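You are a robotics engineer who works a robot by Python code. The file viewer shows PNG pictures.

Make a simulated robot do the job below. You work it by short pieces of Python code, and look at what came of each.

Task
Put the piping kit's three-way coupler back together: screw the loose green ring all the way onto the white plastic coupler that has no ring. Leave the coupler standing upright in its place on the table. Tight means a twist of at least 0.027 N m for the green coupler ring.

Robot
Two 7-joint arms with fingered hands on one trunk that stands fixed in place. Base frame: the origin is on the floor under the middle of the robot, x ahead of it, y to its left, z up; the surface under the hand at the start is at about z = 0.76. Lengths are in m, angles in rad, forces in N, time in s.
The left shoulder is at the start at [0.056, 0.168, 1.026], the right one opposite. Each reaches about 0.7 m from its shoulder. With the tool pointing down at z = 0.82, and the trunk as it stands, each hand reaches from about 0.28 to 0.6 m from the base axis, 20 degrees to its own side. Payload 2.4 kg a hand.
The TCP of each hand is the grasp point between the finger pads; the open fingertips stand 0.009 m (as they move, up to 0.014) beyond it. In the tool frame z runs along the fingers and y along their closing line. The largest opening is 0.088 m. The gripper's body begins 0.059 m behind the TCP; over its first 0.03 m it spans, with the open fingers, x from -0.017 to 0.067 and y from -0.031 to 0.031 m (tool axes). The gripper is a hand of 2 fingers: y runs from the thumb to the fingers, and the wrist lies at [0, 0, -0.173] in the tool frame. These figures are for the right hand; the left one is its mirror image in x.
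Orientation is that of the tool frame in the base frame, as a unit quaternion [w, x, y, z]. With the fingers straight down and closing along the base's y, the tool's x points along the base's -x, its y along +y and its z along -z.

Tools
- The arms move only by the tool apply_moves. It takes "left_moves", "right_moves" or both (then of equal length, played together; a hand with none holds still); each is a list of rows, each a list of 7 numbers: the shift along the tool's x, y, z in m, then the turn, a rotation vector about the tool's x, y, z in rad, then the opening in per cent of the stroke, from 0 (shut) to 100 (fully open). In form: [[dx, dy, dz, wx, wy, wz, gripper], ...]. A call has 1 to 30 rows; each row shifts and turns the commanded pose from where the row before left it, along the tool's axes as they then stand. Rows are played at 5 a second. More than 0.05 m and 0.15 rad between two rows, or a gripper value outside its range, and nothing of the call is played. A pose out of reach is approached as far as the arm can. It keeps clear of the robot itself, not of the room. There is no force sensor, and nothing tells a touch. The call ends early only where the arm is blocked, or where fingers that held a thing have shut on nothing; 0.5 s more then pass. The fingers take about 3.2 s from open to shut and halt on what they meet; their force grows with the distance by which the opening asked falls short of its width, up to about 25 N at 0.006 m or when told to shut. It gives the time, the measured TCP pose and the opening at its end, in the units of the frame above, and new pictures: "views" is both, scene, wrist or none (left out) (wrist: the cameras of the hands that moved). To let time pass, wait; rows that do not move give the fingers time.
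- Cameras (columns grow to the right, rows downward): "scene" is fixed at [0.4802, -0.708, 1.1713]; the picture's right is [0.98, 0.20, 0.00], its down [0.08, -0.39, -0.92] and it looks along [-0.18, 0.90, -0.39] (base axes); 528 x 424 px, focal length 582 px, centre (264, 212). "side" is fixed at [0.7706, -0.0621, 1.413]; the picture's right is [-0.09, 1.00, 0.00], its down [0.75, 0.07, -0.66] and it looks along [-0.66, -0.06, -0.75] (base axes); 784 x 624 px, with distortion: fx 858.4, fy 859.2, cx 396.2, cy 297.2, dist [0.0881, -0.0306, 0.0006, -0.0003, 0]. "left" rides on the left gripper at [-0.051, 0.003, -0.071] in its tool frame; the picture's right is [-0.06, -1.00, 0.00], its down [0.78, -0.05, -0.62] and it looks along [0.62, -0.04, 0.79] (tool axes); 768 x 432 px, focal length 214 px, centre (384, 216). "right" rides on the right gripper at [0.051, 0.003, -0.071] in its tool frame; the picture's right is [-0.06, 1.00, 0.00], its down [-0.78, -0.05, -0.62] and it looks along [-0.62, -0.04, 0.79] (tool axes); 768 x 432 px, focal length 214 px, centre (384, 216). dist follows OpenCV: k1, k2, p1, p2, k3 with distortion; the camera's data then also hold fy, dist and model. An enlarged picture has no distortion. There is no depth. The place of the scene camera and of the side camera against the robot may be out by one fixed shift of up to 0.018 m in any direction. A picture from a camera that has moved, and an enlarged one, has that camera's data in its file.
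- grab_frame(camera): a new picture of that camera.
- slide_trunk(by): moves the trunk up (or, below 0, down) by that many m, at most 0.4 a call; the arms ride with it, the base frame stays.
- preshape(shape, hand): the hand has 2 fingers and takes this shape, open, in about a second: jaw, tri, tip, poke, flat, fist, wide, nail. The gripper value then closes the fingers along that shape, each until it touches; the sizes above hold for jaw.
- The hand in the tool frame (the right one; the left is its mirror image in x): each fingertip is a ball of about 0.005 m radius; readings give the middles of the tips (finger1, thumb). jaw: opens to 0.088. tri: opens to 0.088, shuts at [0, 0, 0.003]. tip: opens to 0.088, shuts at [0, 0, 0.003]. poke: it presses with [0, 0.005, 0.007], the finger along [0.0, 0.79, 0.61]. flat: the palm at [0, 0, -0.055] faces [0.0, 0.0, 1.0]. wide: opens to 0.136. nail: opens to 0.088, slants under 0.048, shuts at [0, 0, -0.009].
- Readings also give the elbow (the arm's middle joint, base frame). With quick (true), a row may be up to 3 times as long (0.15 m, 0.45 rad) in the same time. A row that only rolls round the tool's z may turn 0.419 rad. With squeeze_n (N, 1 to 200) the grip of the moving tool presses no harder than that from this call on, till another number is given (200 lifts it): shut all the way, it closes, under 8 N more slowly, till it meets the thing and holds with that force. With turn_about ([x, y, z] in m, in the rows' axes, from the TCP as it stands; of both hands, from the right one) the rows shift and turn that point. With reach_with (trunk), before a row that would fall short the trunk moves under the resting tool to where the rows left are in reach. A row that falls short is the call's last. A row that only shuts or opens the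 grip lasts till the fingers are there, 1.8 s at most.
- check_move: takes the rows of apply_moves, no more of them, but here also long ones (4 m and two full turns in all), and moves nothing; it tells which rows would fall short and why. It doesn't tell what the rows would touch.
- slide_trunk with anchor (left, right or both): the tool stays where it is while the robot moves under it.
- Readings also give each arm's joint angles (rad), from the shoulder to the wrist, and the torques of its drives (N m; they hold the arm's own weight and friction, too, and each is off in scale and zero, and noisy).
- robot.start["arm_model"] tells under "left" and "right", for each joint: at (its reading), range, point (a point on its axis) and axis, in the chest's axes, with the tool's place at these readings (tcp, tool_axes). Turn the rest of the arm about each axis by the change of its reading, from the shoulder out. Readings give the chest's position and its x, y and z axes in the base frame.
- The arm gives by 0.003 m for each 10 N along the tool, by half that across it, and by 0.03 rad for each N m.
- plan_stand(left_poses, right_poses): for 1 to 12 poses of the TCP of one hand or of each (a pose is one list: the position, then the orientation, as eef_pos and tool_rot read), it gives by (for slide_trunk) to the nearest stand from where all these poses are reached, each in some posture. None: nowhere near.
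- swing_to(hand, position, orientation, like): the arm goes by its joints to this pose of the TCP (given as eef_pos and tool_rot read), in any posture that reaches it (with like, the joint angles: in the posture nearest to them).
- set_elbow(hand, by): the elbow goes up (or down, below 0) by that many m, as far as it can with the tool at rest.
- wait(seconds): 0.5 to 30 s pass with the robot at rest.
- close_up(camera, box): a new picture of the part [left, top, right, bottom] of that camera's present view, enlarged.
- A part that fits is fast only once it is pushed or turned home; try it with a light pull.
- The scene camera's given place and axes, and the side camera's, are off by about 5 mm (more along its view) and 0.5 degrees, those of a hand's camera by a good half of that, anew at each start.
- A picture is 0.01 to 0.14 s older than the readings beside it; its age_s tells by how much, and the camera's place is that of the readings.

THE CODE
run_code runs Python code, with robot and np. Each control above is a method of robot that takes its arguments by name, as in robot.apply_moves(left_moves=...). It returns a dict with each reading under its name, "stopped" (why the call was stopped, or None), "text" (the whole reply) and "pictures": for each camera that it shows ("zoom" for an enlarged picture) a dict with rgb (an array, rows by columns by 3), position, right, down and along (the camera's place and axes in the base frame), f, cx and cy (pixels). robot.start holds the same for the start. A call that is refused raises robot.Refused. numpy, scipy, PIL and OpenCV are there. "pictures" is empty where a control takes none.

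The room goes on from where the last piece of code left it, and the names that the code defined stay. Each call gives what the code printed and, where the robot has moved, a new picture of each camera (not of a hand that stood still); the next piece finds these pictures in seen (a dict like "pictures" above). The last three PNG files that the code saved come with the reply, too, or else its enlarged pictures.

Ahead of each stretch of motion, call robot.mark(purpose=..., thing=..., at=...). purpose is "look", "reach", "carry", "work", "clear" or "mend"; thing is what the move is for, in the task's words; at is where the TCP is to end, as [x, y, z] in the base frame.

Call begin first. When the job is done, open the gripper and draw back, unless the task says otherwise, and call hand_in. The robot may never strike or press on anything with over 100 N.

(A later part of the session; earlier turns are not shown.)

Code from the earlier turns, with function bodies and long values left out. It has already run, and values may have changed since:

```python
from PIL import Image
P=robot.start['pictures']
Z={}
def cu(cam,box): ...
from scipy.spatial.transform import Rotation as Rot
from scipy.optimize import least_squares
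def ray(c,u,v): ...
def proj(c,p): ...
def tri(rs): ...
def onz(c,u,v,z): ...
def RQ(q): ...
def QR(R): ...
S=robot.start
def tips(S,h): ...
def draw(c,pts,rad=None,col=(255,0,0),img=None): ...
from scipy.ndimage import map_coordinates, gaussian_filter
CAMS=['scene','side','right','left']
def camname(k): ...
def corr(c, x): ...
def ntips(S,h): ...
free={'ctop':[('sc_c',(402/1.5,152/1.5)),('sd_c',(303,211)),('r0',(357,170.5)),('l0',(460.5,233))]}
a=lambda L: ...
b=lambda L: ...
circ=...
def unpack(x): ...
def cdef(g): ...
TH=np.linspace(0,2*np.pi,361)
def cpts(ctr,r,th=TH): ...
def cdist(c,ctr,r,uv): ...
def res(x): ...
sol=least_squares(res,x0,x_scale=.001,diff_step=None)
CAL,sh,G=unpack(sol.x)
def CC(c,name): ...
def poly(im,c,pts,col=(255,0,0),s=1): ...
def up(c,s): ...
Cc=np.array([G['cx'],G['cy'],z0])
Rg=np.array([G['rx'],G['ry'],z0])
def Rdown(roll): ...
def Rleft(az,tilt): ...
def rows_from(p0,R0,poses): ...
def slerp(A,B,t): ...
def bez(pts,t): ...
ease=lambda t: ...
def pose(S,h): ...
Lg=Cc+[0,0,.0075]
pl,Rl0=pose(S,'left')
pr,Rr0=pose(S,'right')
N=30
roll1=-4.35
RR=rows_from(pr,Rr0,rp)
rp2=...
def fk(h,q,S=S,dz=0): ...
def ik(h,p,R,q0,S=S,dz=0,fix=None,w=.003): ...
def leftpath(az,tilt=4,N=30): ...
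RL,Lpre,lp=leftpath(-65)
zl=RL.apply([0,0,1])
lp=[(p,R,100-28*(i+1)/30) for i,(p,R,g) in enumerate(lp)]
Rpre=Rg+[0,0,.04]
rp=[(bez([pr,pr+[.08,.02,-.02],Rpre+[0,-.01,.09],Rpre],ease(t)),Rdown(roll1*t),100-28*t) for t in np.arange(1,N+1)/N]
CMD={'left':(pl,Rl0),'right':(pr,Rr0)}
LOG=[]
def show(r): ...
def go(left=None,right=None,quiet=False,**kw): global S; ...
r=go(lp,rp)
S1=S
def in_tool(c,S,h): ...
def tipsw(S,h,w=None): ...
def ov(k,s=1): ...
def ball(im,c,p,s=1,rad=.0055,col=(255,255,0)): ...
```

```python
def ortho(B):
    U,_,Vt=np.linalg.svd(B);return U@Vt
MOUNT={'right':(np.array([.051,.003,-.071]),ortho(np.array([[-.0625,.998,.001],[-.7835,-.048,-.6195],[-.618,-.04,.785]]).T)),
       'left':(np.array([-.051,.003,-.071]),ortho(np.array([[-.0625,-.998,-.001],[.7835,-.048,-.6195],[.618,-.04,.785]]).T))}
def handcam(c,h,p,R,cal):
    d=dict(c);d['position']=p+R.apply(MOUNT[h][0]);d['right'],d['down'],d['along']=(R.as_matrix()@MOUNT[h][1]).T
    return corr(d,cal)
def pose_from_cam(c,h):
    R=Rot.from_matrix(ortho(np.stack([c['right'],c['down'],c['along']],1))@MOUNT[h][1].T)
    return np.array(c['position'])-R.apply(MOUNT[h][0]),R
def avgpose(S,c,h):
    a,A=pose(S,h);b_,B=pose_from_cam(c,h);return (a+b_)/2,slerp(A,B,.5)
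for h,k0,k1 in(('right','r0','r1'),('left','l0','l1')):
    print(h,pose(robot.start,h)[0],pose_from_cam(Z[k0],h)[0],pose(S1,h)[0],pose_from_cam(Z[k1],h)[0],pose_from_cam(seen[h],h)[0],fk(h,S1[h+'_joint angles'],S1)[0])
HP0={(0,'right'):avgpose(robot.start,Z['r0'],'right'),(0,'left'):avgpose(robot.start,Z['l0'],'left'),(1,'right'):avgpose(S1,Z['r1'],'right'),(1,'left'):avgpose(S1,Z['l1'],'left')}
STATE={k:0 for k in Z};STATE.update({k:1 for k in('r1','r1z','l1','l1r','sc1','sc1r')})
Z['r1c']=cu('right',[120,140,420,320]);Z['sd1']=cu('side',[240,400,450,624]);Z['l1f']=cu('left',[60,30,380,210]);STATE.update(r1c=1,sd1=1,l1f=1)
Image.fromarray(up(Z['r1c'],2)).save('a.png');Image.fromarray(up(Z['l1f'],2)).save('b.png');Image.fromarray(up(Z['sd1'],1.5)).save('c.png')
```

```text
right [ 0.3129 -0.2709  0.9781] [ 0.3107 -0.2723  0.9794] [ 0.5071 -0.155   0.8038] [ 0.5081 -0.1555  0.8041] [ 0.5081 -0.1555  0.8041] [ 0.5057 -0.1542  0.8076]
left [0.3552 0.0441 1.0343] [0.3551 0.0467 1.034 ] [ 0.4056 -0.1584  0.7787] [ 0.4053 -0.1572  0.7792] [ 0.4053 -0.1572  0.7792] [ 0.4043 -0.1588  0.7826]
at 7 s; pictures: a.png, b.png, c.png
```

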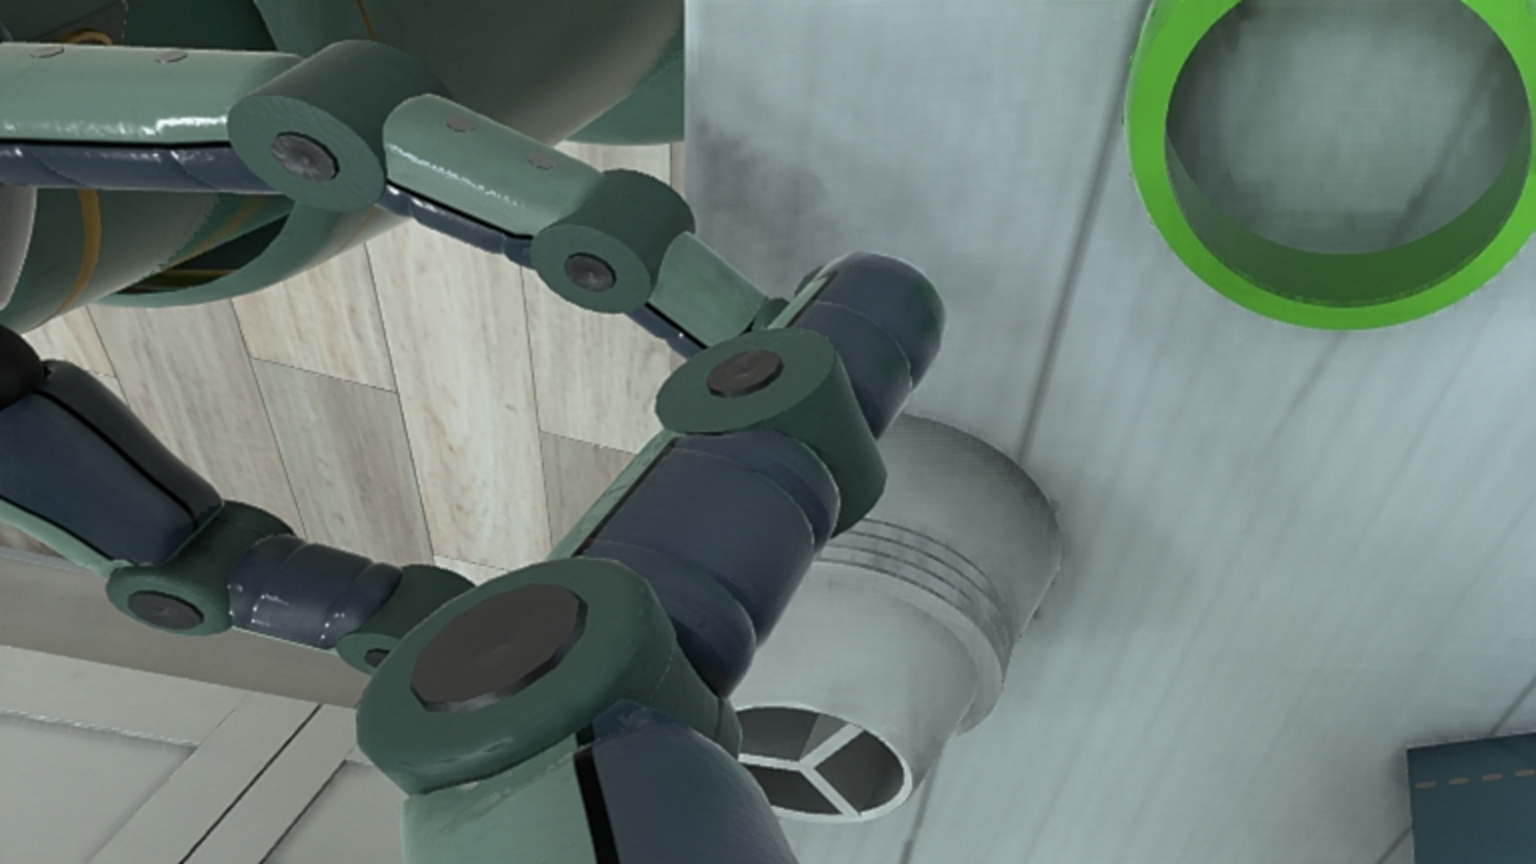

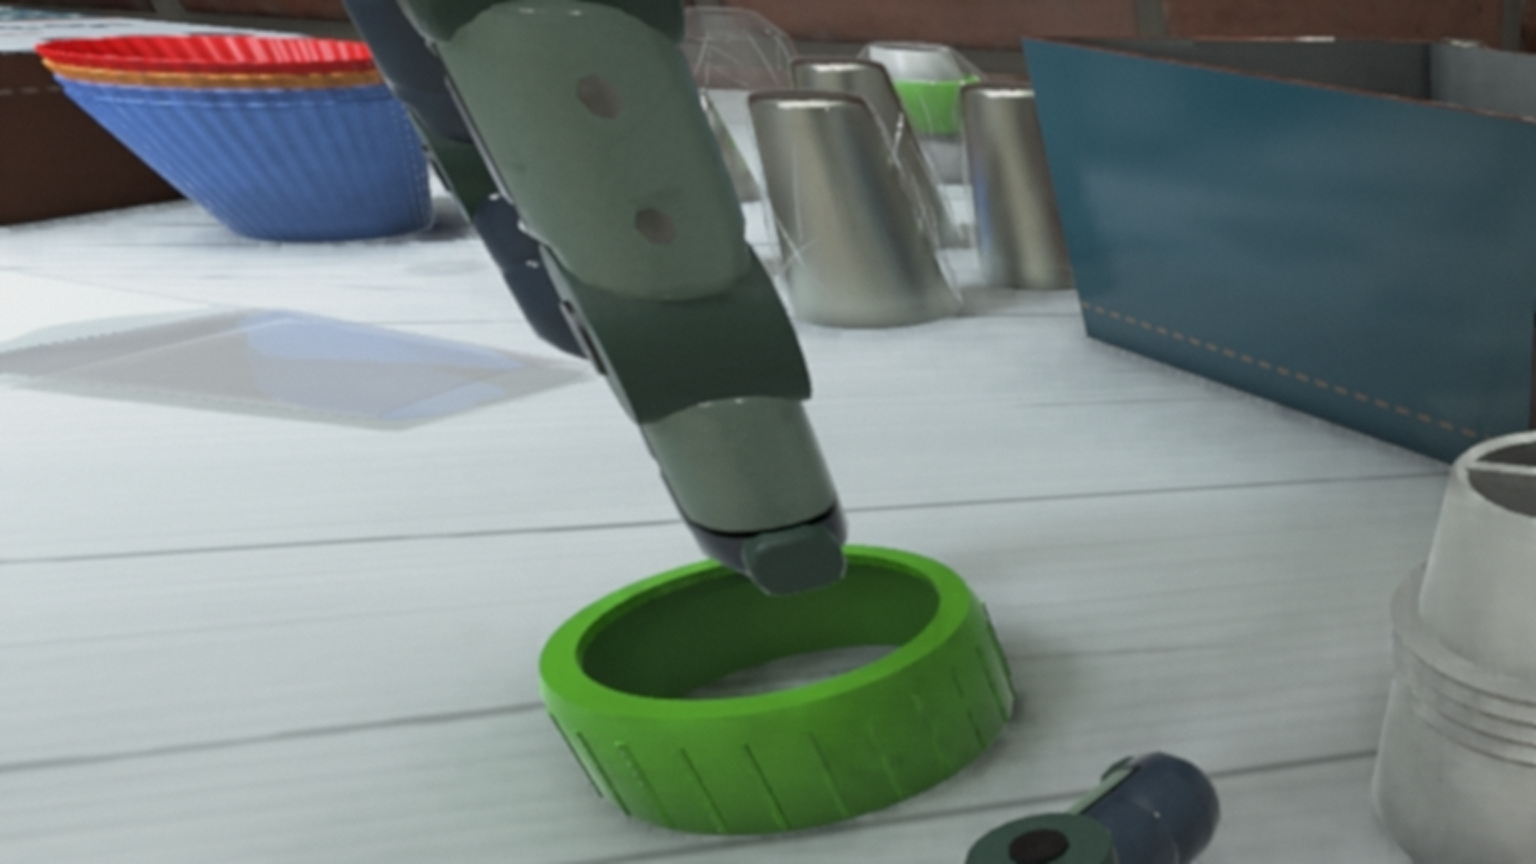

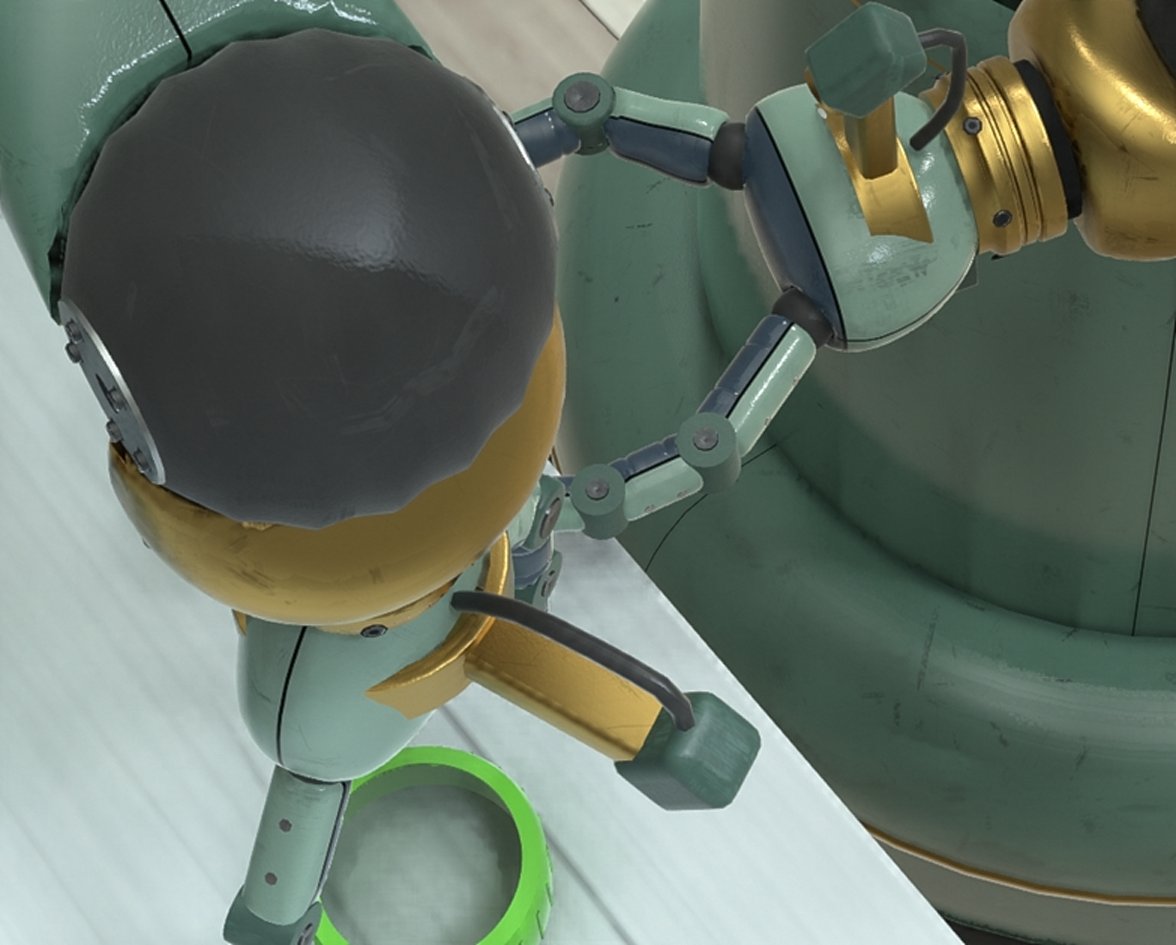

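```python
Z['r1full']=seen['right'];Z['l1full']=seen['left'];STATE.update(r1full=1,l1full=1)
def sc_(L,s,ox=0): return [((u-ox)/s,v/s) for u,v in L]
CAP=[] # picture, hand, name, side, uv, sigma
def addcaps(k,h,side,d,s=1,ox=0,sig=1.2):
    for n,uv in d.items(): CAP.append((k,h,n,side,sc_([uv],s,ox)[0],sig))
addcaps('r1c','left',-1,dict(F1=(303,157),F2=(589,273),T1=(163,611)),2)
addcaps('sd1','left',-1,dict(T1=(582,96),F1=(705,438),F2=(597,488)),1.5)
addcaps('sc1','left',-1,dict(T1=(191,214),T2=(229,286),F1=(570,164),F2=(617,232)),1.5)
addcaps('l1','left',-1,dict(F2=(45,639),T2=(1451,716)),2)
addcaps('l1full','left',-1,dict(F1=(251,249),T1=(523,264)))
addcaps('r1c','right',1,dict(T2=(744,372),T1=(497,643)),2)
addcaps('r1full','right',1,dict(F2=(520,204.5),F1=(562,259)))
addcaps('sc1r','right',-1,dict(T1=(949,62),T2=(946,176),F1=(1410,209),F2=(1406,327)),1.5,792)
addcaps('sd_rf','right',-1,dict(T1=(96,293),T2=(78,383),F1=(561,319),F2=(628,414)),sig=1.5)
addcaps('sd_lf','left',-1,dict(T1=(179,311),T2=(104,404),F1=(686,339),F2=(703,439)),sig=1.5)
addcaps('r_t','right',1,dict(T2=(317,255)),sig=2);addcaps('r_f','right',1,dict(F2=(465,266)),sig=2)
addcaps('l_a','left',-1,dict(F2=(342,247)),sig=2);addcaps('l_b','left',-1,dict(T2=(435,260)),sig=2)
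addcaps('sc_rf','right',-1,dict(T1=(357,314),T2=(341,466),F1=(502,146),F2=(516,246)),1.5,sig=1.5)
addcaps('sc_lf','left',-1,dict(T1=(1187,295),T2=(1169,444),F1=(1250,217),F2=(1249,341)),1.5,792,sig=1.5)
TC=[('sc_rf','right',0,(492/1.5,315/1.5),3),('sc_rf','right',1,(302/1.5,561/1.5),3),('sc_lf','left',0,(425/1.5,421/1.5),3),('sc_lf','left',1,(335/1.5,538/1.5),3),
('sd_rf','right',1,(95,416),4),('sd_rf','right',0,(666,456),4),('sd_lf','left',1,(77,442),4),('sd_lf','left',0,(692,480),4),
('r_t','right',1,(425,199),8),('r_f','right',0,(351,210),8),('l_a','left',0,(408,196),8),('l_b','left',1,(358,209),8),
('sc1','left',1,(256/1.5,358/1.5),2),('sc1','left',0,(616/1.5,301/1.5),2),('sc1r','right',1,(175/1.5,235/1.5),2),('sc1r','right',0,(589/1.5,371/1.5),2),
('r1','right',1,(168/2,684/2),4),('r1','right',0,(1351/2,622/2),4),('l1','left',0,(215/2,586/2),4),('l1','left',1,(1313/2,650/2),4)]
CT=free['ctop']+[('l1',(400,63)),('r1c',(804/2,765/2))]
circ['rin'].update(r1=sc_([(539,460),(780,236),(1009,455),(770,672)],2),l1f=sc_([(578,655),(670,698),(941,592),(800,682),(650,590)],2))
circ['rout'].update(r1=sc_([(770,701)],2),l1f=sc_([(540,665),(860,545),(640,577)],2))
circ['rbot'].update(r1=sc_([(770,117)],2),l1f=sc_([(730,833),(900,800),(980,752)],2))
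circ['cth'].update(l1=sc_([(533,305),(1032,340),(800,447)],2))
circ['cbot'].update(l1=sc_([(790,729),(620,693),(940,697)],2),r1c=sc_([(930,420),(1010,460)],2))
circ['ctop']={'l1':sc_([(780,64),(660,81),(920,91)],2)}
GK=['cx','cy','rx','ry','z0','hc','hth','hr','rin','rout','rbot','cth','cbot','ctop']
def cdef2(g):
    d=cdef(g);d['ctop']=([g['cx'],g['cy'],g['z0']+g['hc']],g['ctop']);return d
HK=list(HP0);KN=['F1','F2','T1','T2']
TP={0:np.array([[0,.0492,.0033],[0,-.0495,.003]]),1:np.array([[0,.0370,.0037],[0,-.0374,.003]])}
def unpack2(x):
    cal={n:x[6*i:6*i+6] for i,n in enumerate(CAMS)};g=dict(zip(GK,x[27:41]))
    dp=x[41:65].reshape(4,6)
    hp={k:(HP0[k][0]+d[:3],Rot.from_rotvec(d[3:])*HP0[k][1]) for k,d in zip(HK,dp)}
    return cal,x[24:27],g,dp,hp,x[65:69],x[69:85].reshape(2,4,2)
def getcam(k,cal,hp):
    n=camname(k)
    return corr(Z[k],cal[n]) if n in('scene','side') else handcam(Z[k],n,*hp[(STATE[k],n)],cal[n])
def res2(x):
    cal,sh,g,dp,hp,xk,kn=unpack2(x);out=[];cache={}
    def C(k):
        if k not in cache: cache[k]=getcam(k,cal,hp)
        return cache[k]
    for k,h,n,side,uv,s in CAP:
        p,R=hp[(STATE[k],h)];i=KN.index(n)
        out+=list((proj(C(k),p+R.apply([side*xk[i],*kn[STATE[k],i]]))[0]-uv)/s)
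    for k,h,i,uv,s in TC:
        p,R=hp[(STATE[k],h)];out+=list((proj(C(k),p+R.apply(TP[STATE[k]][i]))[0]-uv)/s)
    for k,uv in CT: out+=list((proj(C(k),[g['cx'],g['cy'],g['z0']+g['hc']])[0]-uv)/1.2)
    D=cdef2(g)
    for n in circ:
        for k,uv in circ[n].items(): out+=list(cdist(C(k),*D[n],uv)/1.3)
    for n in CAMS:
        c=P[n];B=np.stack([c['right'],c['down'],c['along']],1)
        if n in('scene','side'): out+=list((cal[n][:3]-B.T@sh)/[.004,.004,.009])+list(cal[n][3:]/.007)
        else: out+=list(cal[n][:3]/[.0022,.0022,.005])+list(cal[n][3:]/.005)
    out+=list(sh/.012)+list((dp/([.0008]*3+[.0015]*3)).ravel())
    return np.array(out)
kn0=np.array([[[.045,-.03],[.05,-.01],[-.045,-.03],[-.05,-.01]],[[.04,-.03],[.04,-.01],[-.04,-.03],[-.04,-.01]]])
x0=np.r_[sol.x[:40],.013,np.zeros(24),[.007]*4,kn0.ravel()]
sol2=least_squares(res2,x0,x_scale=.001,loss='soft_l1')
CAL,sh,G,dp,HP,XK,KNP=unpack2(sol2.x)
print(CAL);print({k:round(float(v),4) for k,v in G.items()});print(dp*1000);print(XK,KNP);print(np.round(sol2.fun,1))
z0=G['z0'];Cc=np.array([G['cx'],G['cy'],z0]);Rg=np.array([G['rx'],G['ry'],z0])
for h,o in(('right',Rg),('left',Cc)):
    p,R=HP[(1,h)];print(h,p,'true-cmd',(p-CMD[h][0])*1000,(R*CMD[h][1].inv()).as_rotvec(),'obj in tool',R.inv().apply(o-p))
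```

```text
{'scene': array([-0.0143, -0.0097,  0.0016, -0.001 ,  0.0018,  0.0021]), 'side': array([-0.0003, -0.0142, -0.0003, -0.0019, -0.0008, -0.0004]), 'right': array([-0.0011,  0.0007,  0.0077,  0.0113,  0.0008, -0.0013]), 'left': array([-0.0009, -0.0001, -0.0059,  0.0015,  0.0006, -0.0037])}
{'cx': 0.4205, 'cy': -0.1916, 'rx': 0.509, 'ry': -0.1557, 'z0': 0.7602, 'hc': 0.0395, 'hth': 0.0245, 'hr': 0.0145, 'rin': 0.0183, 'rout': 0.0217, 'rbot': 0.0229, 'cth': 0.0203, 'cbot': 0.0235, 'ctop': 0.0134}
[[-0.236   0.5042 -0.2668  0.2628 -0.0811 -0.2573]
 [ 0.0756 -0.3974  1.1518 -0.4268 -0.0633 -0.3079]
 [-0.3008  0.7749 -0.307   0.1829 -0.054   0.206 ]
 [ 0.5833 -0.9996 -0.1503 -0.3162  0.4366  0.6863]]
[0.0062 0.0057 0.0068 0.006 ] [[[ 0.0383 -0.0322]
  [ 0.0462 -0.0111]
  [-0.0381 -0.0321]
  [-0.0468 -0.011 ]]

 [[ 0.0395 -0.0329]
  [ 0.0413 -0.0105]
  [-0.041  -0.034 ]
  [-0.0391 -0.0114]]]
[ 0.   0.5  0.2  0.   0.2 -0.1  0.3  0.3  0.6 -0.1  0.4 -0.   0.1 -0.3 -0.4 -0.1  0.2 -0.  -0.4 -0.1  0.  -0.5  0.8  0.5  0.3  0.5  0.8 -0.4  0.4 -0.5  0.2
  0.5 -0.  -0.3  0.2 -0.4 -1.3  1.8  2.2  0.7  0.3  0.1  0.4 -0.7 -0.3  0.1 -0.1 -0.7 -0.2 -0.2  0.7  0.5  0.3  0.6  0.1  0.2  0.3 -0.3 -0.5 -0.3 -0.7  0.2
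 -0.3  0.2 -0.2  0.1 -1.4 -0.2 -0.2 -0.2 -0.1  1.  -0.  -0.2  0.3 -0.1 -0.4 -0.3  0.5 -0.1 -0.1  1.8  0.2 -0.1  0.3 -0.2 -0.1 -0.6  0.   0.1 -0.1 -0.1 -0.1
  0.3  0.  -0.3 -0.5 -0.5  0.1 -0.2  0.7 -0.2 -0.3 -0.2  0.4 -0.3 -1.  -0.2 -0.3 -0.5  1.   0.4  0.  -0.7  0.2 -0.  -0.2  0.3 -0.1 -0.1  0.1  0.1  0.3  0.3
  1.2  0.   0.6  1.4  0.2  0.   0.6 -0.1 -0.  -0.1 -0.3  0.4 -0.2 -0.1 -0.2  0.7  0.9  2.4  0.1 -1.  -0.1 -0.3 -0.2  0.3  0.2 -0.1  0.7  0.1  0.   0.2 -0.7
  0.1  0.5 -0.1  1.8  0.6 -0.4  0.5 -0.1 -0.3 -0.2  0.5 -0.5  0.6 -0.4  0.4  0.1  0.2  0.2  0.9 -0.5 -0.9  0.4 -0.5  1.   0.1  0.1 -1.4  0.1  0.  -0.1  0.6
  0.1 -0.6 -0.   2.9 -0.  -0.4 -0.2 -0.2  2.9 -2.  -0.7  0.1 -0.5  0.4  0.1  0.1  0.9 -0.2  0.4 -0.3 -0.3 -0.2 -0.2  0.8 -0.3 -0.6  0.3 -0.   0.6  0.7  0.7
  0.1  0.1 -1.8  0.1 -0.2  0.3 -0.9  0.5  0.7 -0.3  0.4 -0.2 -0.5 -0.3  0.3 -0.1  0.3  0.3 -0.2  0.2 -0.3 -0.3 -0.1 -0.1 -0.5  0.3  1.5  2.3  0.2 -0.3 -0.4
 -0.  -1.2  0.3  0.1 -0.7 -1.  -0.1  0.7 -0.3  0.6 -0.3  0.2 -0.1 -0.2  0.1 -0.5  1.4 -0.3 -0.  -0.2 -0.4  1.  -0.4  0.1 -0.   0.1  0.7 -1.2 -0.2 -0.2  0.3
  0.5]
right [ 0.5073 -0.1545  0.8036] true-cmd [-2.2173  0.9292  2.0108] [-0.0016 -0.0012 -0.0004] obj in tool [-0.0005  0.0019  0.0434]
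left [ 0.406  -0.1588  0.7788] true-cmd [-0.7914  1.0012  3.2252] [-0.0018 -0.0022  0.0028] obj in tool [ 0.0161 -0.0008  0.037 ]
at 7 s; pictures: none, as the robot has not moved
```

```python
CMD['left']=HP[(1,'left')];CMD['right']=HP[(1,'right')]
Lg=Cc+[0,0,.0072]-zl*.003
Rgr=Rg+[0,0,.0112]
def line(h,p,R,g0,g1,n,e=ease):
    p0,R0=CMD[h]
    return [(p0+(np.array(p)-p0)*e(t),slerp(R0,R,e(t)),g0+(g1-g0)*t) for t in np.arange(1,n+1)/n]
robot.mark(purpose='reach',thing='green ring and white coupler',at=list(map(float,Rgr)))
r=go(line('left',Lg,RL,72,62,7),line('right',Rgr,Rdown(roll1),72,62,7))
def snap(tag,boxes):
    for k,(cam,box) in boxes.items(): Z[k+tag]=cu(cam,box)
snap('2',{'r':('right',[270,140,510,275]),'l':('left',[270,120,500,250]),'lr':('left',[60,100,300,235]),'sc':('scene',[262,310,362,400]),'scr':('scene',[350,300,450,390])})
Image.fromarray(up(Z['r2'],2)).save('a.png');Image.fromarray(np.vstack([up(Z['l2'],1.5),up(Z['lr2'],1.5)])).save('b.png')
Image.fromarray(np.hstack([ov('sc2',1.5),ov('scr2',1.5)])).save('c.png')
```

```text
stopped None clock 8.9
left [ 0.4198 -0.1885  0.7676] err [ 0.5423  0.368  -0.0368] roterr [-0.0011 -0.0004  0.0024] w 0.055 tips [[-0.0006, 0.033, 0.0036], [-0.0002, -0.0325, 0.0027]]
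   q [0.778, 0.164, -1.25, 1.438, -2.616, 0.023, -1.449] tau [6.51, -1.55, 2.17, 2.26, -0.03, -0.2, -0.05]
right [ 0.5081 -0.1544  0.7715] err [-0.8567  1.2564  0.0725] roterr [ 0.      0.     -0.0002] w 0.0539 tips [[0.0006, 0.0316, 0.0041], [0.0004, -0.0314, 0.0034]]
   q [1.496, 0.559, -1.494, 1.232, -1.735, 1.47, -2.103] tau [10.04, 1.05, 3.55, 0.64, 0.03, -0.04, 0.06]
at 9 s; pictures: scene, right, left, side, a.png, b.png, c.png
```

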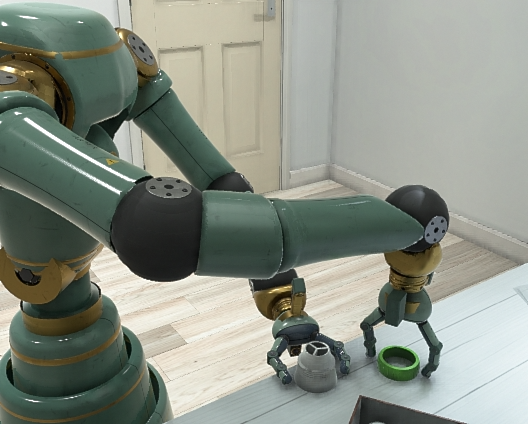

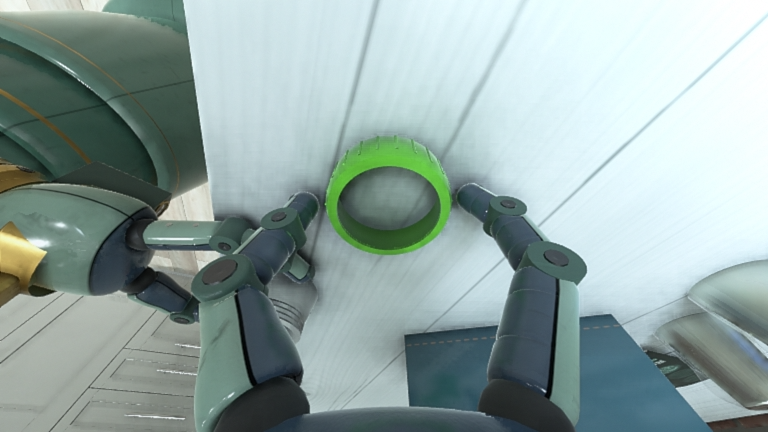

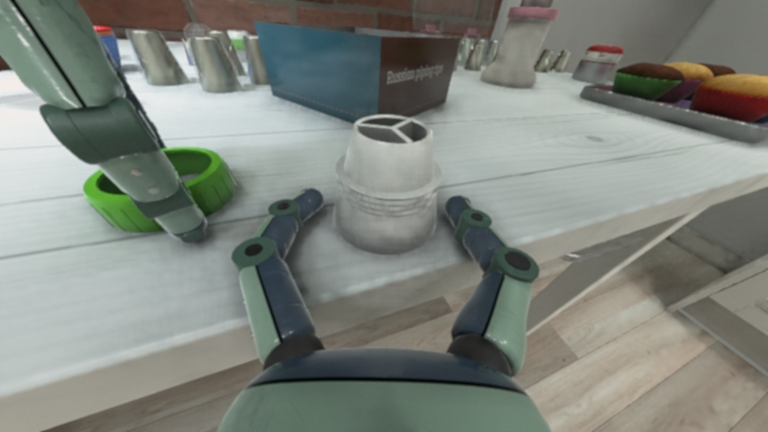

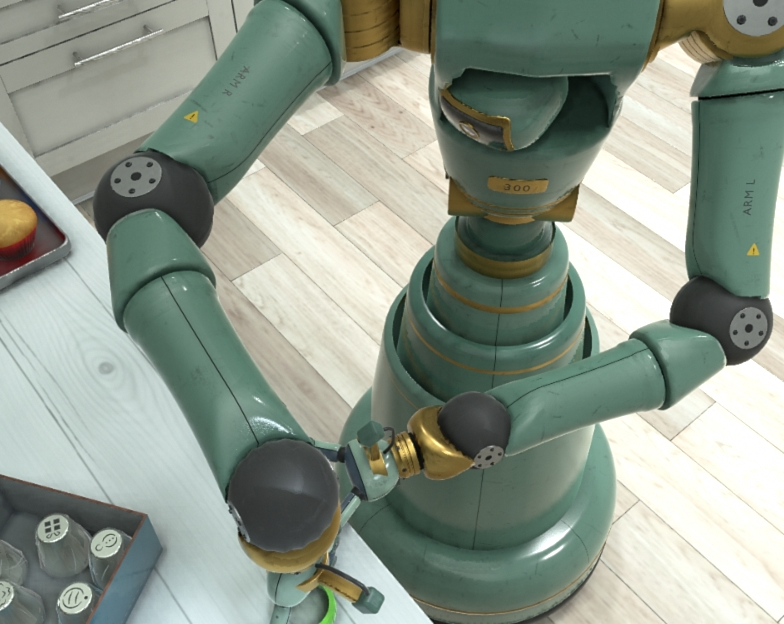

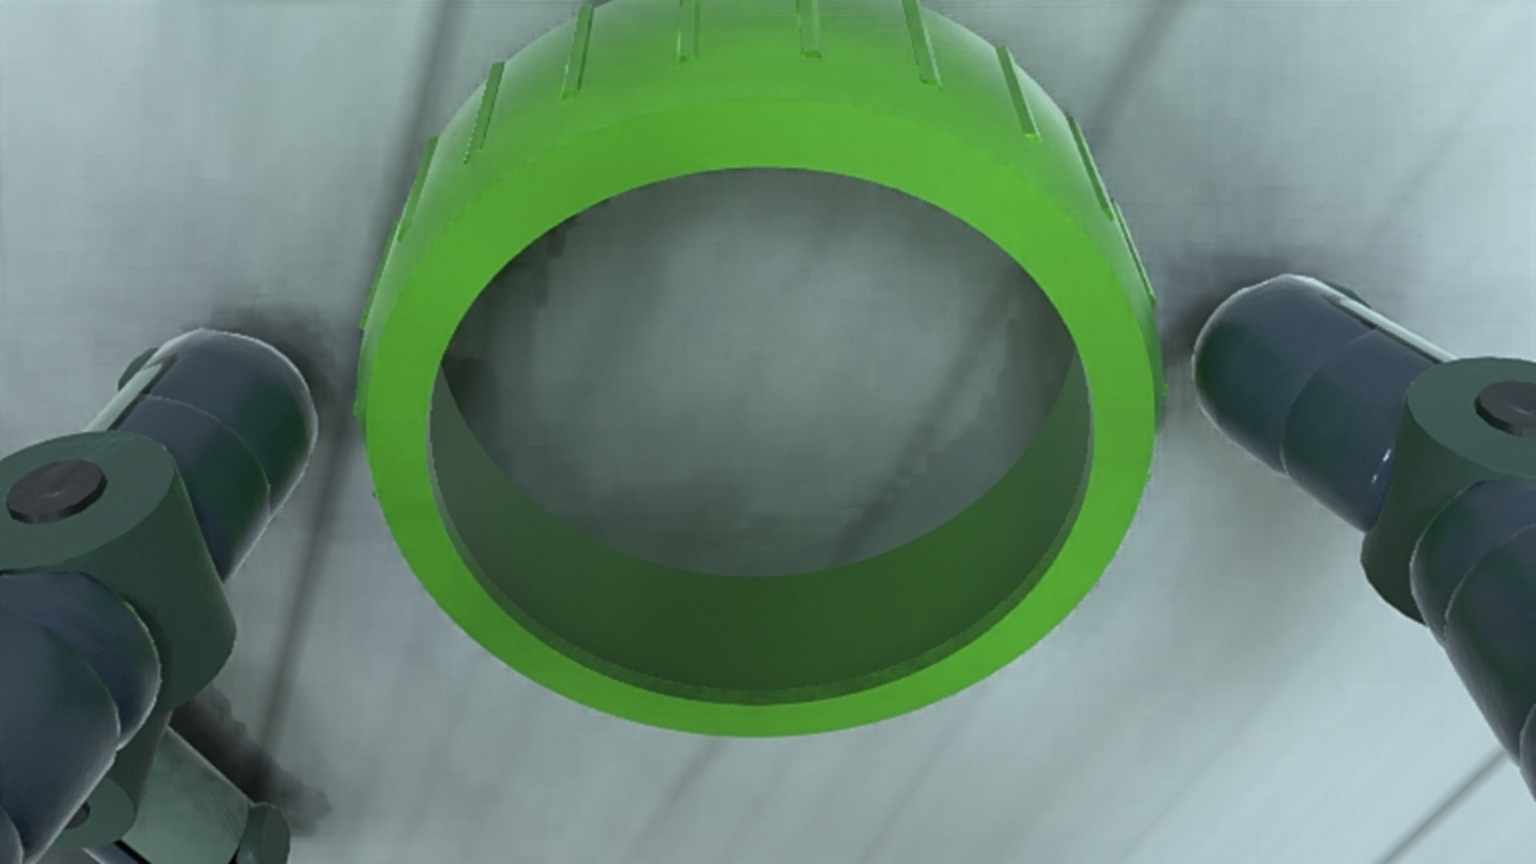

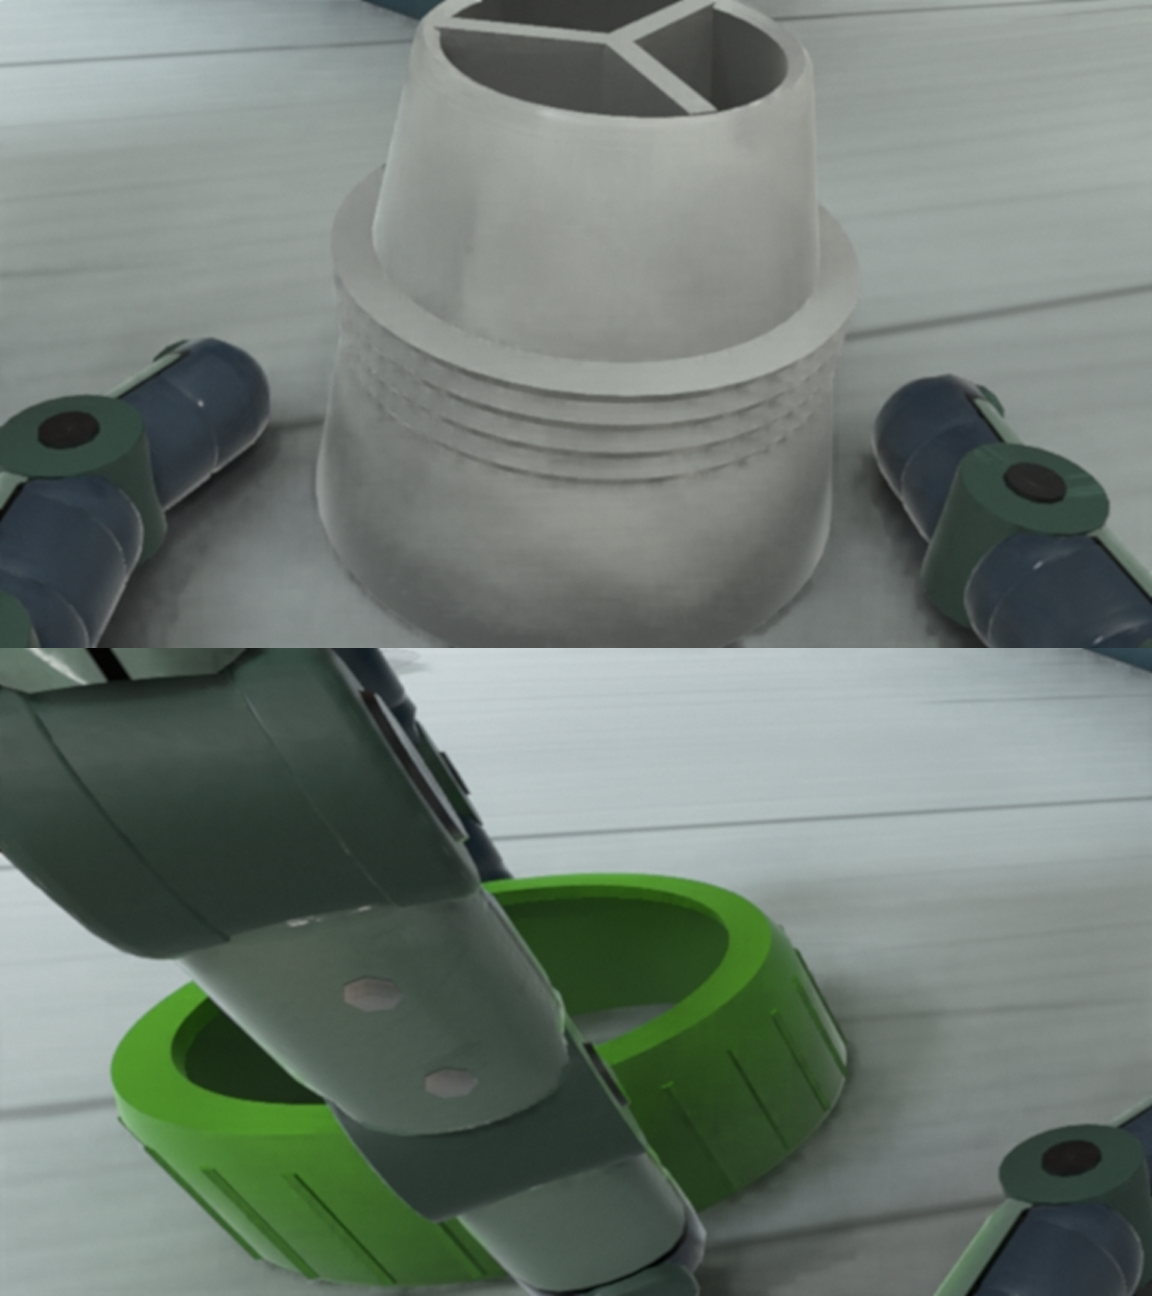

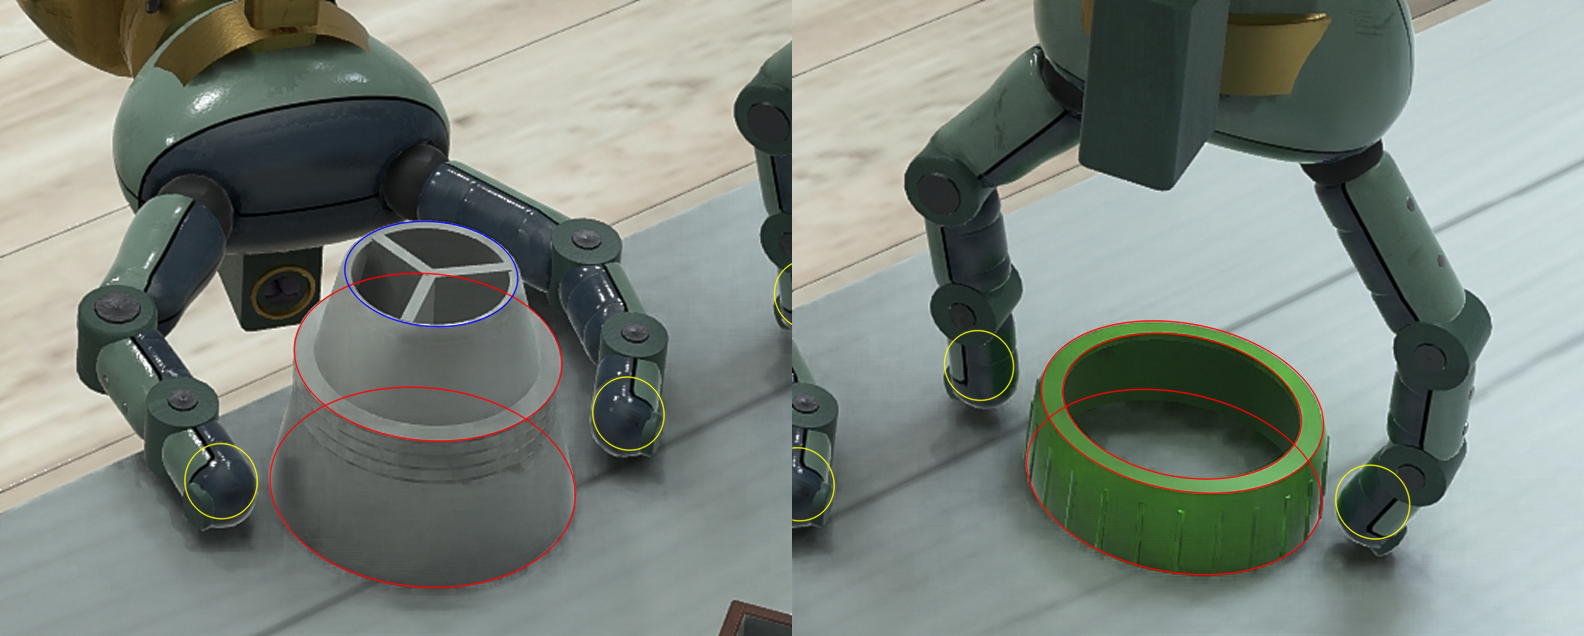

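```python
I3=Rot.identity()
def toolcam(c,h): return handcam(c,h,np.zeros(3),I3,CAL[h])
def edges(c,pts,rng,sign=0,sig=1.0,chan=None):
    im=c['rgb'].astype(float)
    im=np.stack([gaussian_filter(im[...,i],sig) for i in range(3)],2)
    q=proj(c,pts);t=np.gradient(q,axis=0);n=np.stack([t[:,1],-t[:,0]],1);n/=np.linalg.norm(n,axis=1)[:,None]
    s=np.arange(-rng,rng+.01,.25);xy=q[:,None]+s[None,:,None]*n[:,None]-.5
    pr_=np.stack([map_coordinates(im[...,i],[xy[...,1],xy[...,0]],order=1,mode='nearest') for i in range(3)],2)
    g=np.linalg.norm(gaussian_filter(np.gradient(pr_,axis=1),(0,2,0)),axis=2)*4
    i=g.argmax(1);ok=(i>1)&(i<len(s)-2)&(g.max(1)>3)&(q[:,0]>3)&(q[:,1]>3)&(q[:,0]<im.shape[1]-3)&(q[:,1]<im.shape[0]-3)
    return (q+s[i][:,None]*n)[ok]
def body_pts(x,base,h,r,th):
    R=Rot.from_rotvec([x[3],x[4],0]);return x[:3]+(base*R).apply(np.stack([r*np.cos(th),r*np.sin(th),0*th+h],1))
def pdist(c,pts,uv):
    q=proj(c,pts);m=(q[1:]+q[:-1])/2;t=q[1:]-q[:-1];n=np.stack([t[:,1],-t[:,0]],1);n/=np.linalg.norm(n,axis=1)[:,None]
    i=np.argmin(((uv[:,None]-m[None])**2).sum(2),1);return ((uv-m[i])*n[i]).sum(1)
def fitbody(c,x0,base,feats,rngs=(12,5,2.5),tiltsig=.05,img=None,s=1,col=(255,0,0)):
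    # feats: (height, radius, arc centre relative to the camera's side, half arc)
    x=np.array(x0,float)
    for rng in rngs:
        d=base.inv().apply(c['position']-x[:3]);a0=np.arctan2(d[1],d[0])
        E=[edges(c,body_pts(x,base,h,r,a0+a+np.linspace(-w,w,int(w*40)+5)),rng) for h,r,a,w in feats]
        f=lambda y:np.concatenate([pdist(c,body_pts(y,base,h,r,TH),e) for (h,r,a,w),e in zip(feats,E) if len(e)]+[np.repeat((y[3:]-x0[3:])/tiltsig,10)])
        so=least_squares(f,x,x_scale=[.001]*3+[.02]*2,loss='cauchy',f_scale=max(.7,rng/4));x=so.x
    if img is not None:
        for (h,r,a,w),e in zip(feats,E):
            poly(img,c,body_pts(x,base,h,r,a0+a+np.linspace(-w,w,100)),col,s)
    return x,float(np.median(abs(so.fun))),len(so.fun)
pi=np.pi
RINGF=[(G['hr'],G['rin'],0,pi),(G['hr'],G['rout'],0,1.1)]
UPT=Rot.from_rotvec([pi,0,0])
c=toolcam(Z['r2'],'right');im=up(c,2)
print('ring bottom centre in right tool',fitbody(c,np.array([0,0,.0112,0,0]),UPT,RINGF,img=im,s=2,tiltsig=.001))
Image.fromarray(im).save('a.png')
Z['l2']=cu('left',[250,105,520,257])
c=toolcam(Z['l2'],'left');im=up(c,2)
COUF=[(G['hc'],G['ctop'],pi,1.4),(G['hth'],G['cth'],0,1.7),(0,G['cbot'],0,1.2)]
x,_,_=o=fitbody(c,np.r_[RL.inv().apply(Cc-Lg),0,0],RL.inv(),COUF,img=im,s=2,tiltsig=.001);print('coupler in left tool',o,'wanted',RL.inv().apply(Cc-Lg))
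Image.fromarray(im).save('b.png')
```

```text
ring bottom centre in right tool (array([-0.0002,  0.0003,  0.0096, -0.    ,  0.    ]), 0.15387091688551077, 177)
coupler in left tool (array([ 0.006 , -0.0003,  0.0031,  0.    ,  0.    ]), 0.16269548432732633, 180) wanted [0.0072 0.     0.0035]
at 9 s; pictures: a.png, b.png
```

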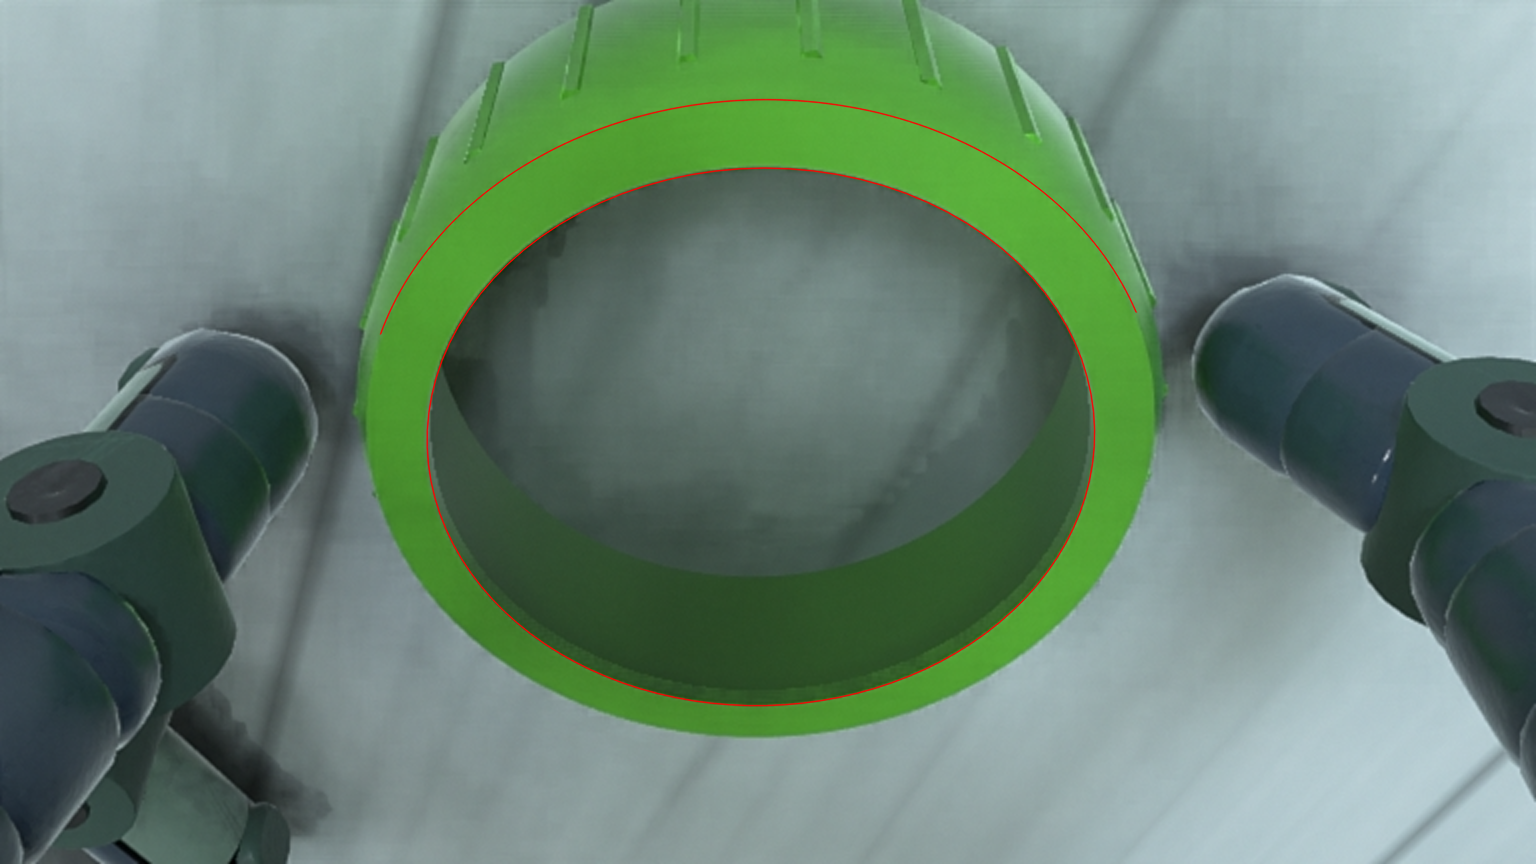

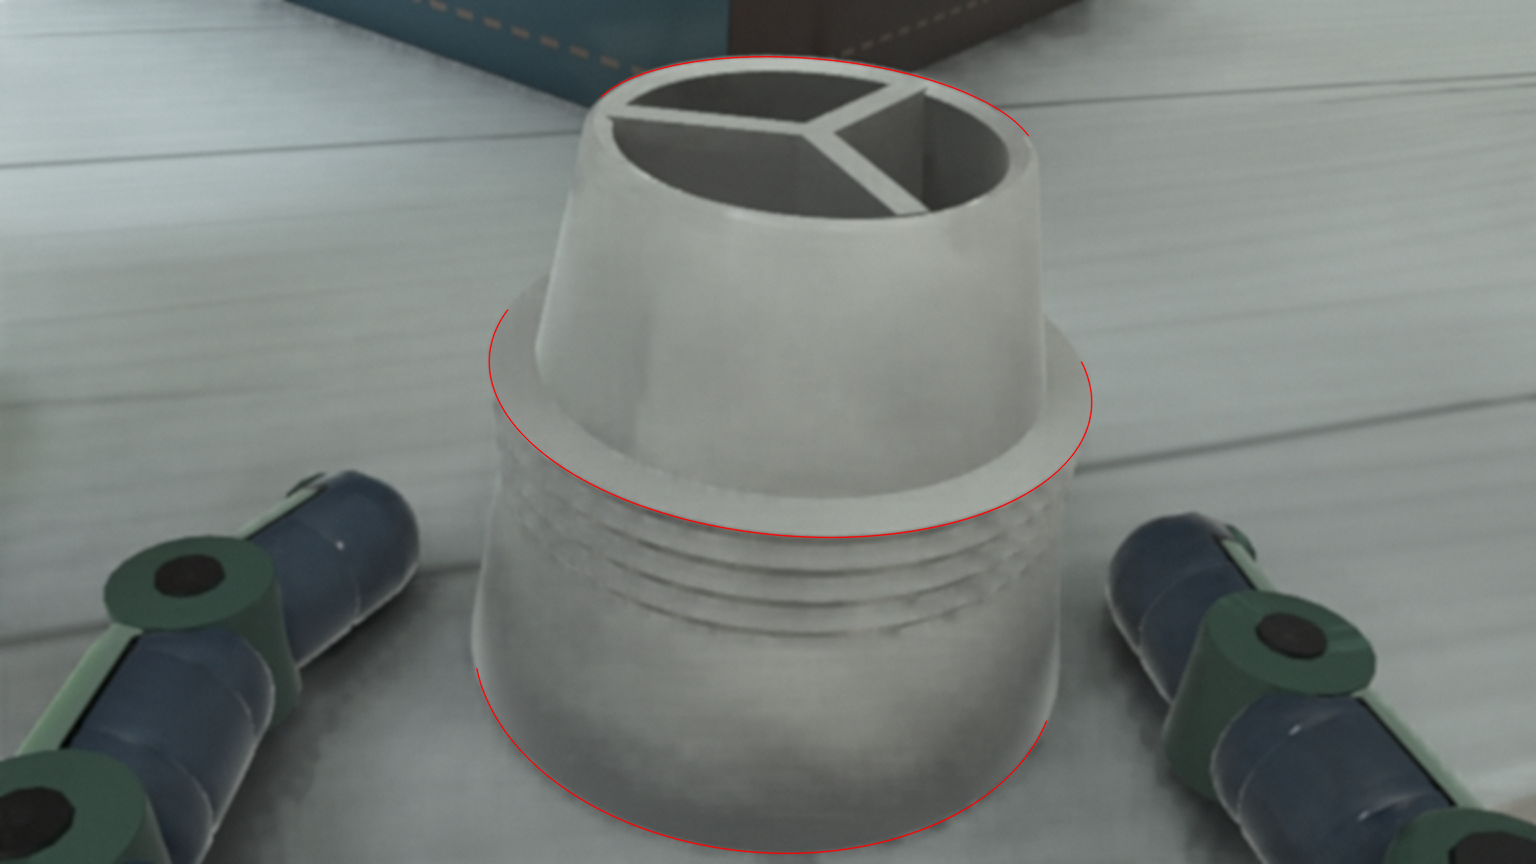

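```python
CMD['left']=(Cc-RL.apply([.0060,-.0003,.0031]),RL)
CMD['right']=(Rg-Rdown(roll1).apply([-.0002,.0003,.0096]),Rdown(roll1))
Lg=Cc-RL.apply([.0068,-.0002,.0033])
robot.mark(purpose='reach',thing='white coupler',at=list(map(float,Lg)))
r=go(left=[(Lg,RL,56),(Lg,RL,0)],squeeze_n=10)
Rgr=Rg-Rdown(roll1).apply([-.0001,.0001,.0108])
robot.mark(purpose='reach',thing='green ring',at=list(map(float,Rgr)))
r=go(right=[(Rgr,Rdown(roll1),57),(Rgr,Rdown(roll1),0)],squeeze_n=4)
print(r['text'])
RBOX=[255,125,525,277];LBOX=[250,105,520,257]
def meas_ring(x0,tiltsig=.1,save='a.png',feats=None,rngs=(20,8,3)):
    c=toolcam(cu('right',RBOX),'right');im=up(c,2)
    o=fitbody(c,np.array(x0,float),UPT,feats or [(G['hr'],G['rin'],0,pi),(G['hr'],G['rout'],pi,1.1)],img=im,s=2,tiltsig=tiltsig,rngs=rngs)
    if save: Image.fromarray(im).save(save)
    return o,c
o,c=meas_ring([0,0,.0108,0,0]);print('ring in right tool',o);Z['r3']=c
c=toolcam(cu('left',LBOX),'left');im=up(c,2);Z['l3']=c
oc=fitbody(c,np.r_[RL.inv().apply(Cc-Lg),0,0],RL.inv(),COUF,img=im,s=2,tiltsig=.1);print('coupler in left tool',oc)
Image.fromarray(im).save('b.png')
snap('3',{'sc':('scene',[262,310,362,400]),'scr':('scene',[350,300,450,390])})
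Image.fromarray(np.hstack([ov('sc3',1.5),ov('scr3',1.5)])).save('c.png')
```

```text
stopped None clock 10.2
left [ 0.4195 -0.189   0.7688] err [-0.013  -0.0578  1.5589] roterr [-0.0006 -0.0023  0.0004] w 0.0371 tips [[0.0005, 0.0211, 0.0027], [0.0004, -0.0269, 0.0035]]
   q [0.778, 0.166, -1.248, 1.442, -2.616, 0.026, -1.449] tau [6.58, -1.37, 1.99, 1.38, 0.0, 0.0, -0.07]
right [ 0.5081 -0.1545  0.7717] err [-0.6471  0.863   1.8725] roterr [-0.0016 -0.0011 -0.003 ] w 0.0539 tips [[0.0006, 0.0316, 0.0041], [-0.0003, -0.0336, 0.0025]]
   q [1.497, 0.559, -1.494, 1.232, -1.735, 1.47, -2.103] tau [10.13, 0.29, 3.67, 0.39, 0.03, -0.02, 0.03]
stopped None clock 11.4
left [ 0.4195 -0.189   0.7687] err [-0.013  -0.0578  1.4589] roterr [-0.0018 -0.0016  0.0016] w 0.0367 tips [[0.0005, 0.0211, 0.0027], [0.0004, -0.0269, 0.0035]]
   q [0.778, 0.166, -1.248, 1.442, -2.616, 0.026, -1.449] tau [6.13, -0.84, 1.9, 1.27, 0.0, 0.07, -0.03]
right [ 0.5081 -0.1576  0.7734] err [-0.7987 -2.0726  2.3725] roterr [-0.0016 -0.0011 -0.003 ] w 0.0408 tips [[0.0005, 0.023, 0.0033], [0.0006, -0.0288, 0.0024]]
   q [1.499, 0.562, -1.494, 1.23, -1.733, 1.471, -2.107] tau [10.17, 0.33, 3.6, 0.47, 0.02, 0.0, 0.05]
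clock: 11.4
left_eef_pos: [0.4195, -0.189, 0.7687]
left_tool_rot: [0.576, 0.392, 0.616, -0.366]
left_width: 0.0367
left_shape: jaw
left_fingertips: [[0.0005, 0.0211, 0.0027], [0.0004, -0.0269, 0.0035]]
left_joint angles: [0.778, 0.166, -1.248, 1.442, -2.616, 0.026, -1.449]
left_joint torques: [6.13, -0.84, 1.9, 1.27, 0.0, 0.07, -0.03]
left_elbow: [0.225, 0.1851, 0.8121]
right_eef_pos: [0.5081, -0.1576, 0.7734]
right_tool_rot: [0.001, 0.824, 0.567, 0.0]
right_width: 0.0408
right_shape: jaw
right_fingertips: [[0.0005, 0.023, 0.0033], [0.0006, -0.0288, 0.0024]]
right_joint angles: [1.499, 0.562, -1.494, 1.23, -1.733, 1.471, -2.107]
right_joint torques: [10.17, 0.33, 3.6, 0.47, 0.02, 0.0, 0.05]
right_elbow: [0.2958, -0.2905, 0.9765]
right joints allow a turn about the tool's z of: [5.236, -0.873]
trunk travel left (down, up): [-0.257, 0.593]
chest position: [0.0409, -0.0014, 1.0288]
chest axes: [[0.9893, 0.0001, -0.1462], [0.0, 1.0, 0.0008], [0.1462, -0.0008, 0.9893]]
ring in right tool (array([ 0.0049, -0.0005,  0.0052, -0.0452, -0.0809]), 0.6157954632240273, 127)
coupler in left tool (array([ 0.0078, -0.0013,  0.0044,  0.0055,  0.0355]), 0.3549489754533908, 71)
at 11 s; pictures: scene, right, left, side, a.png, b.png, c.png
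```

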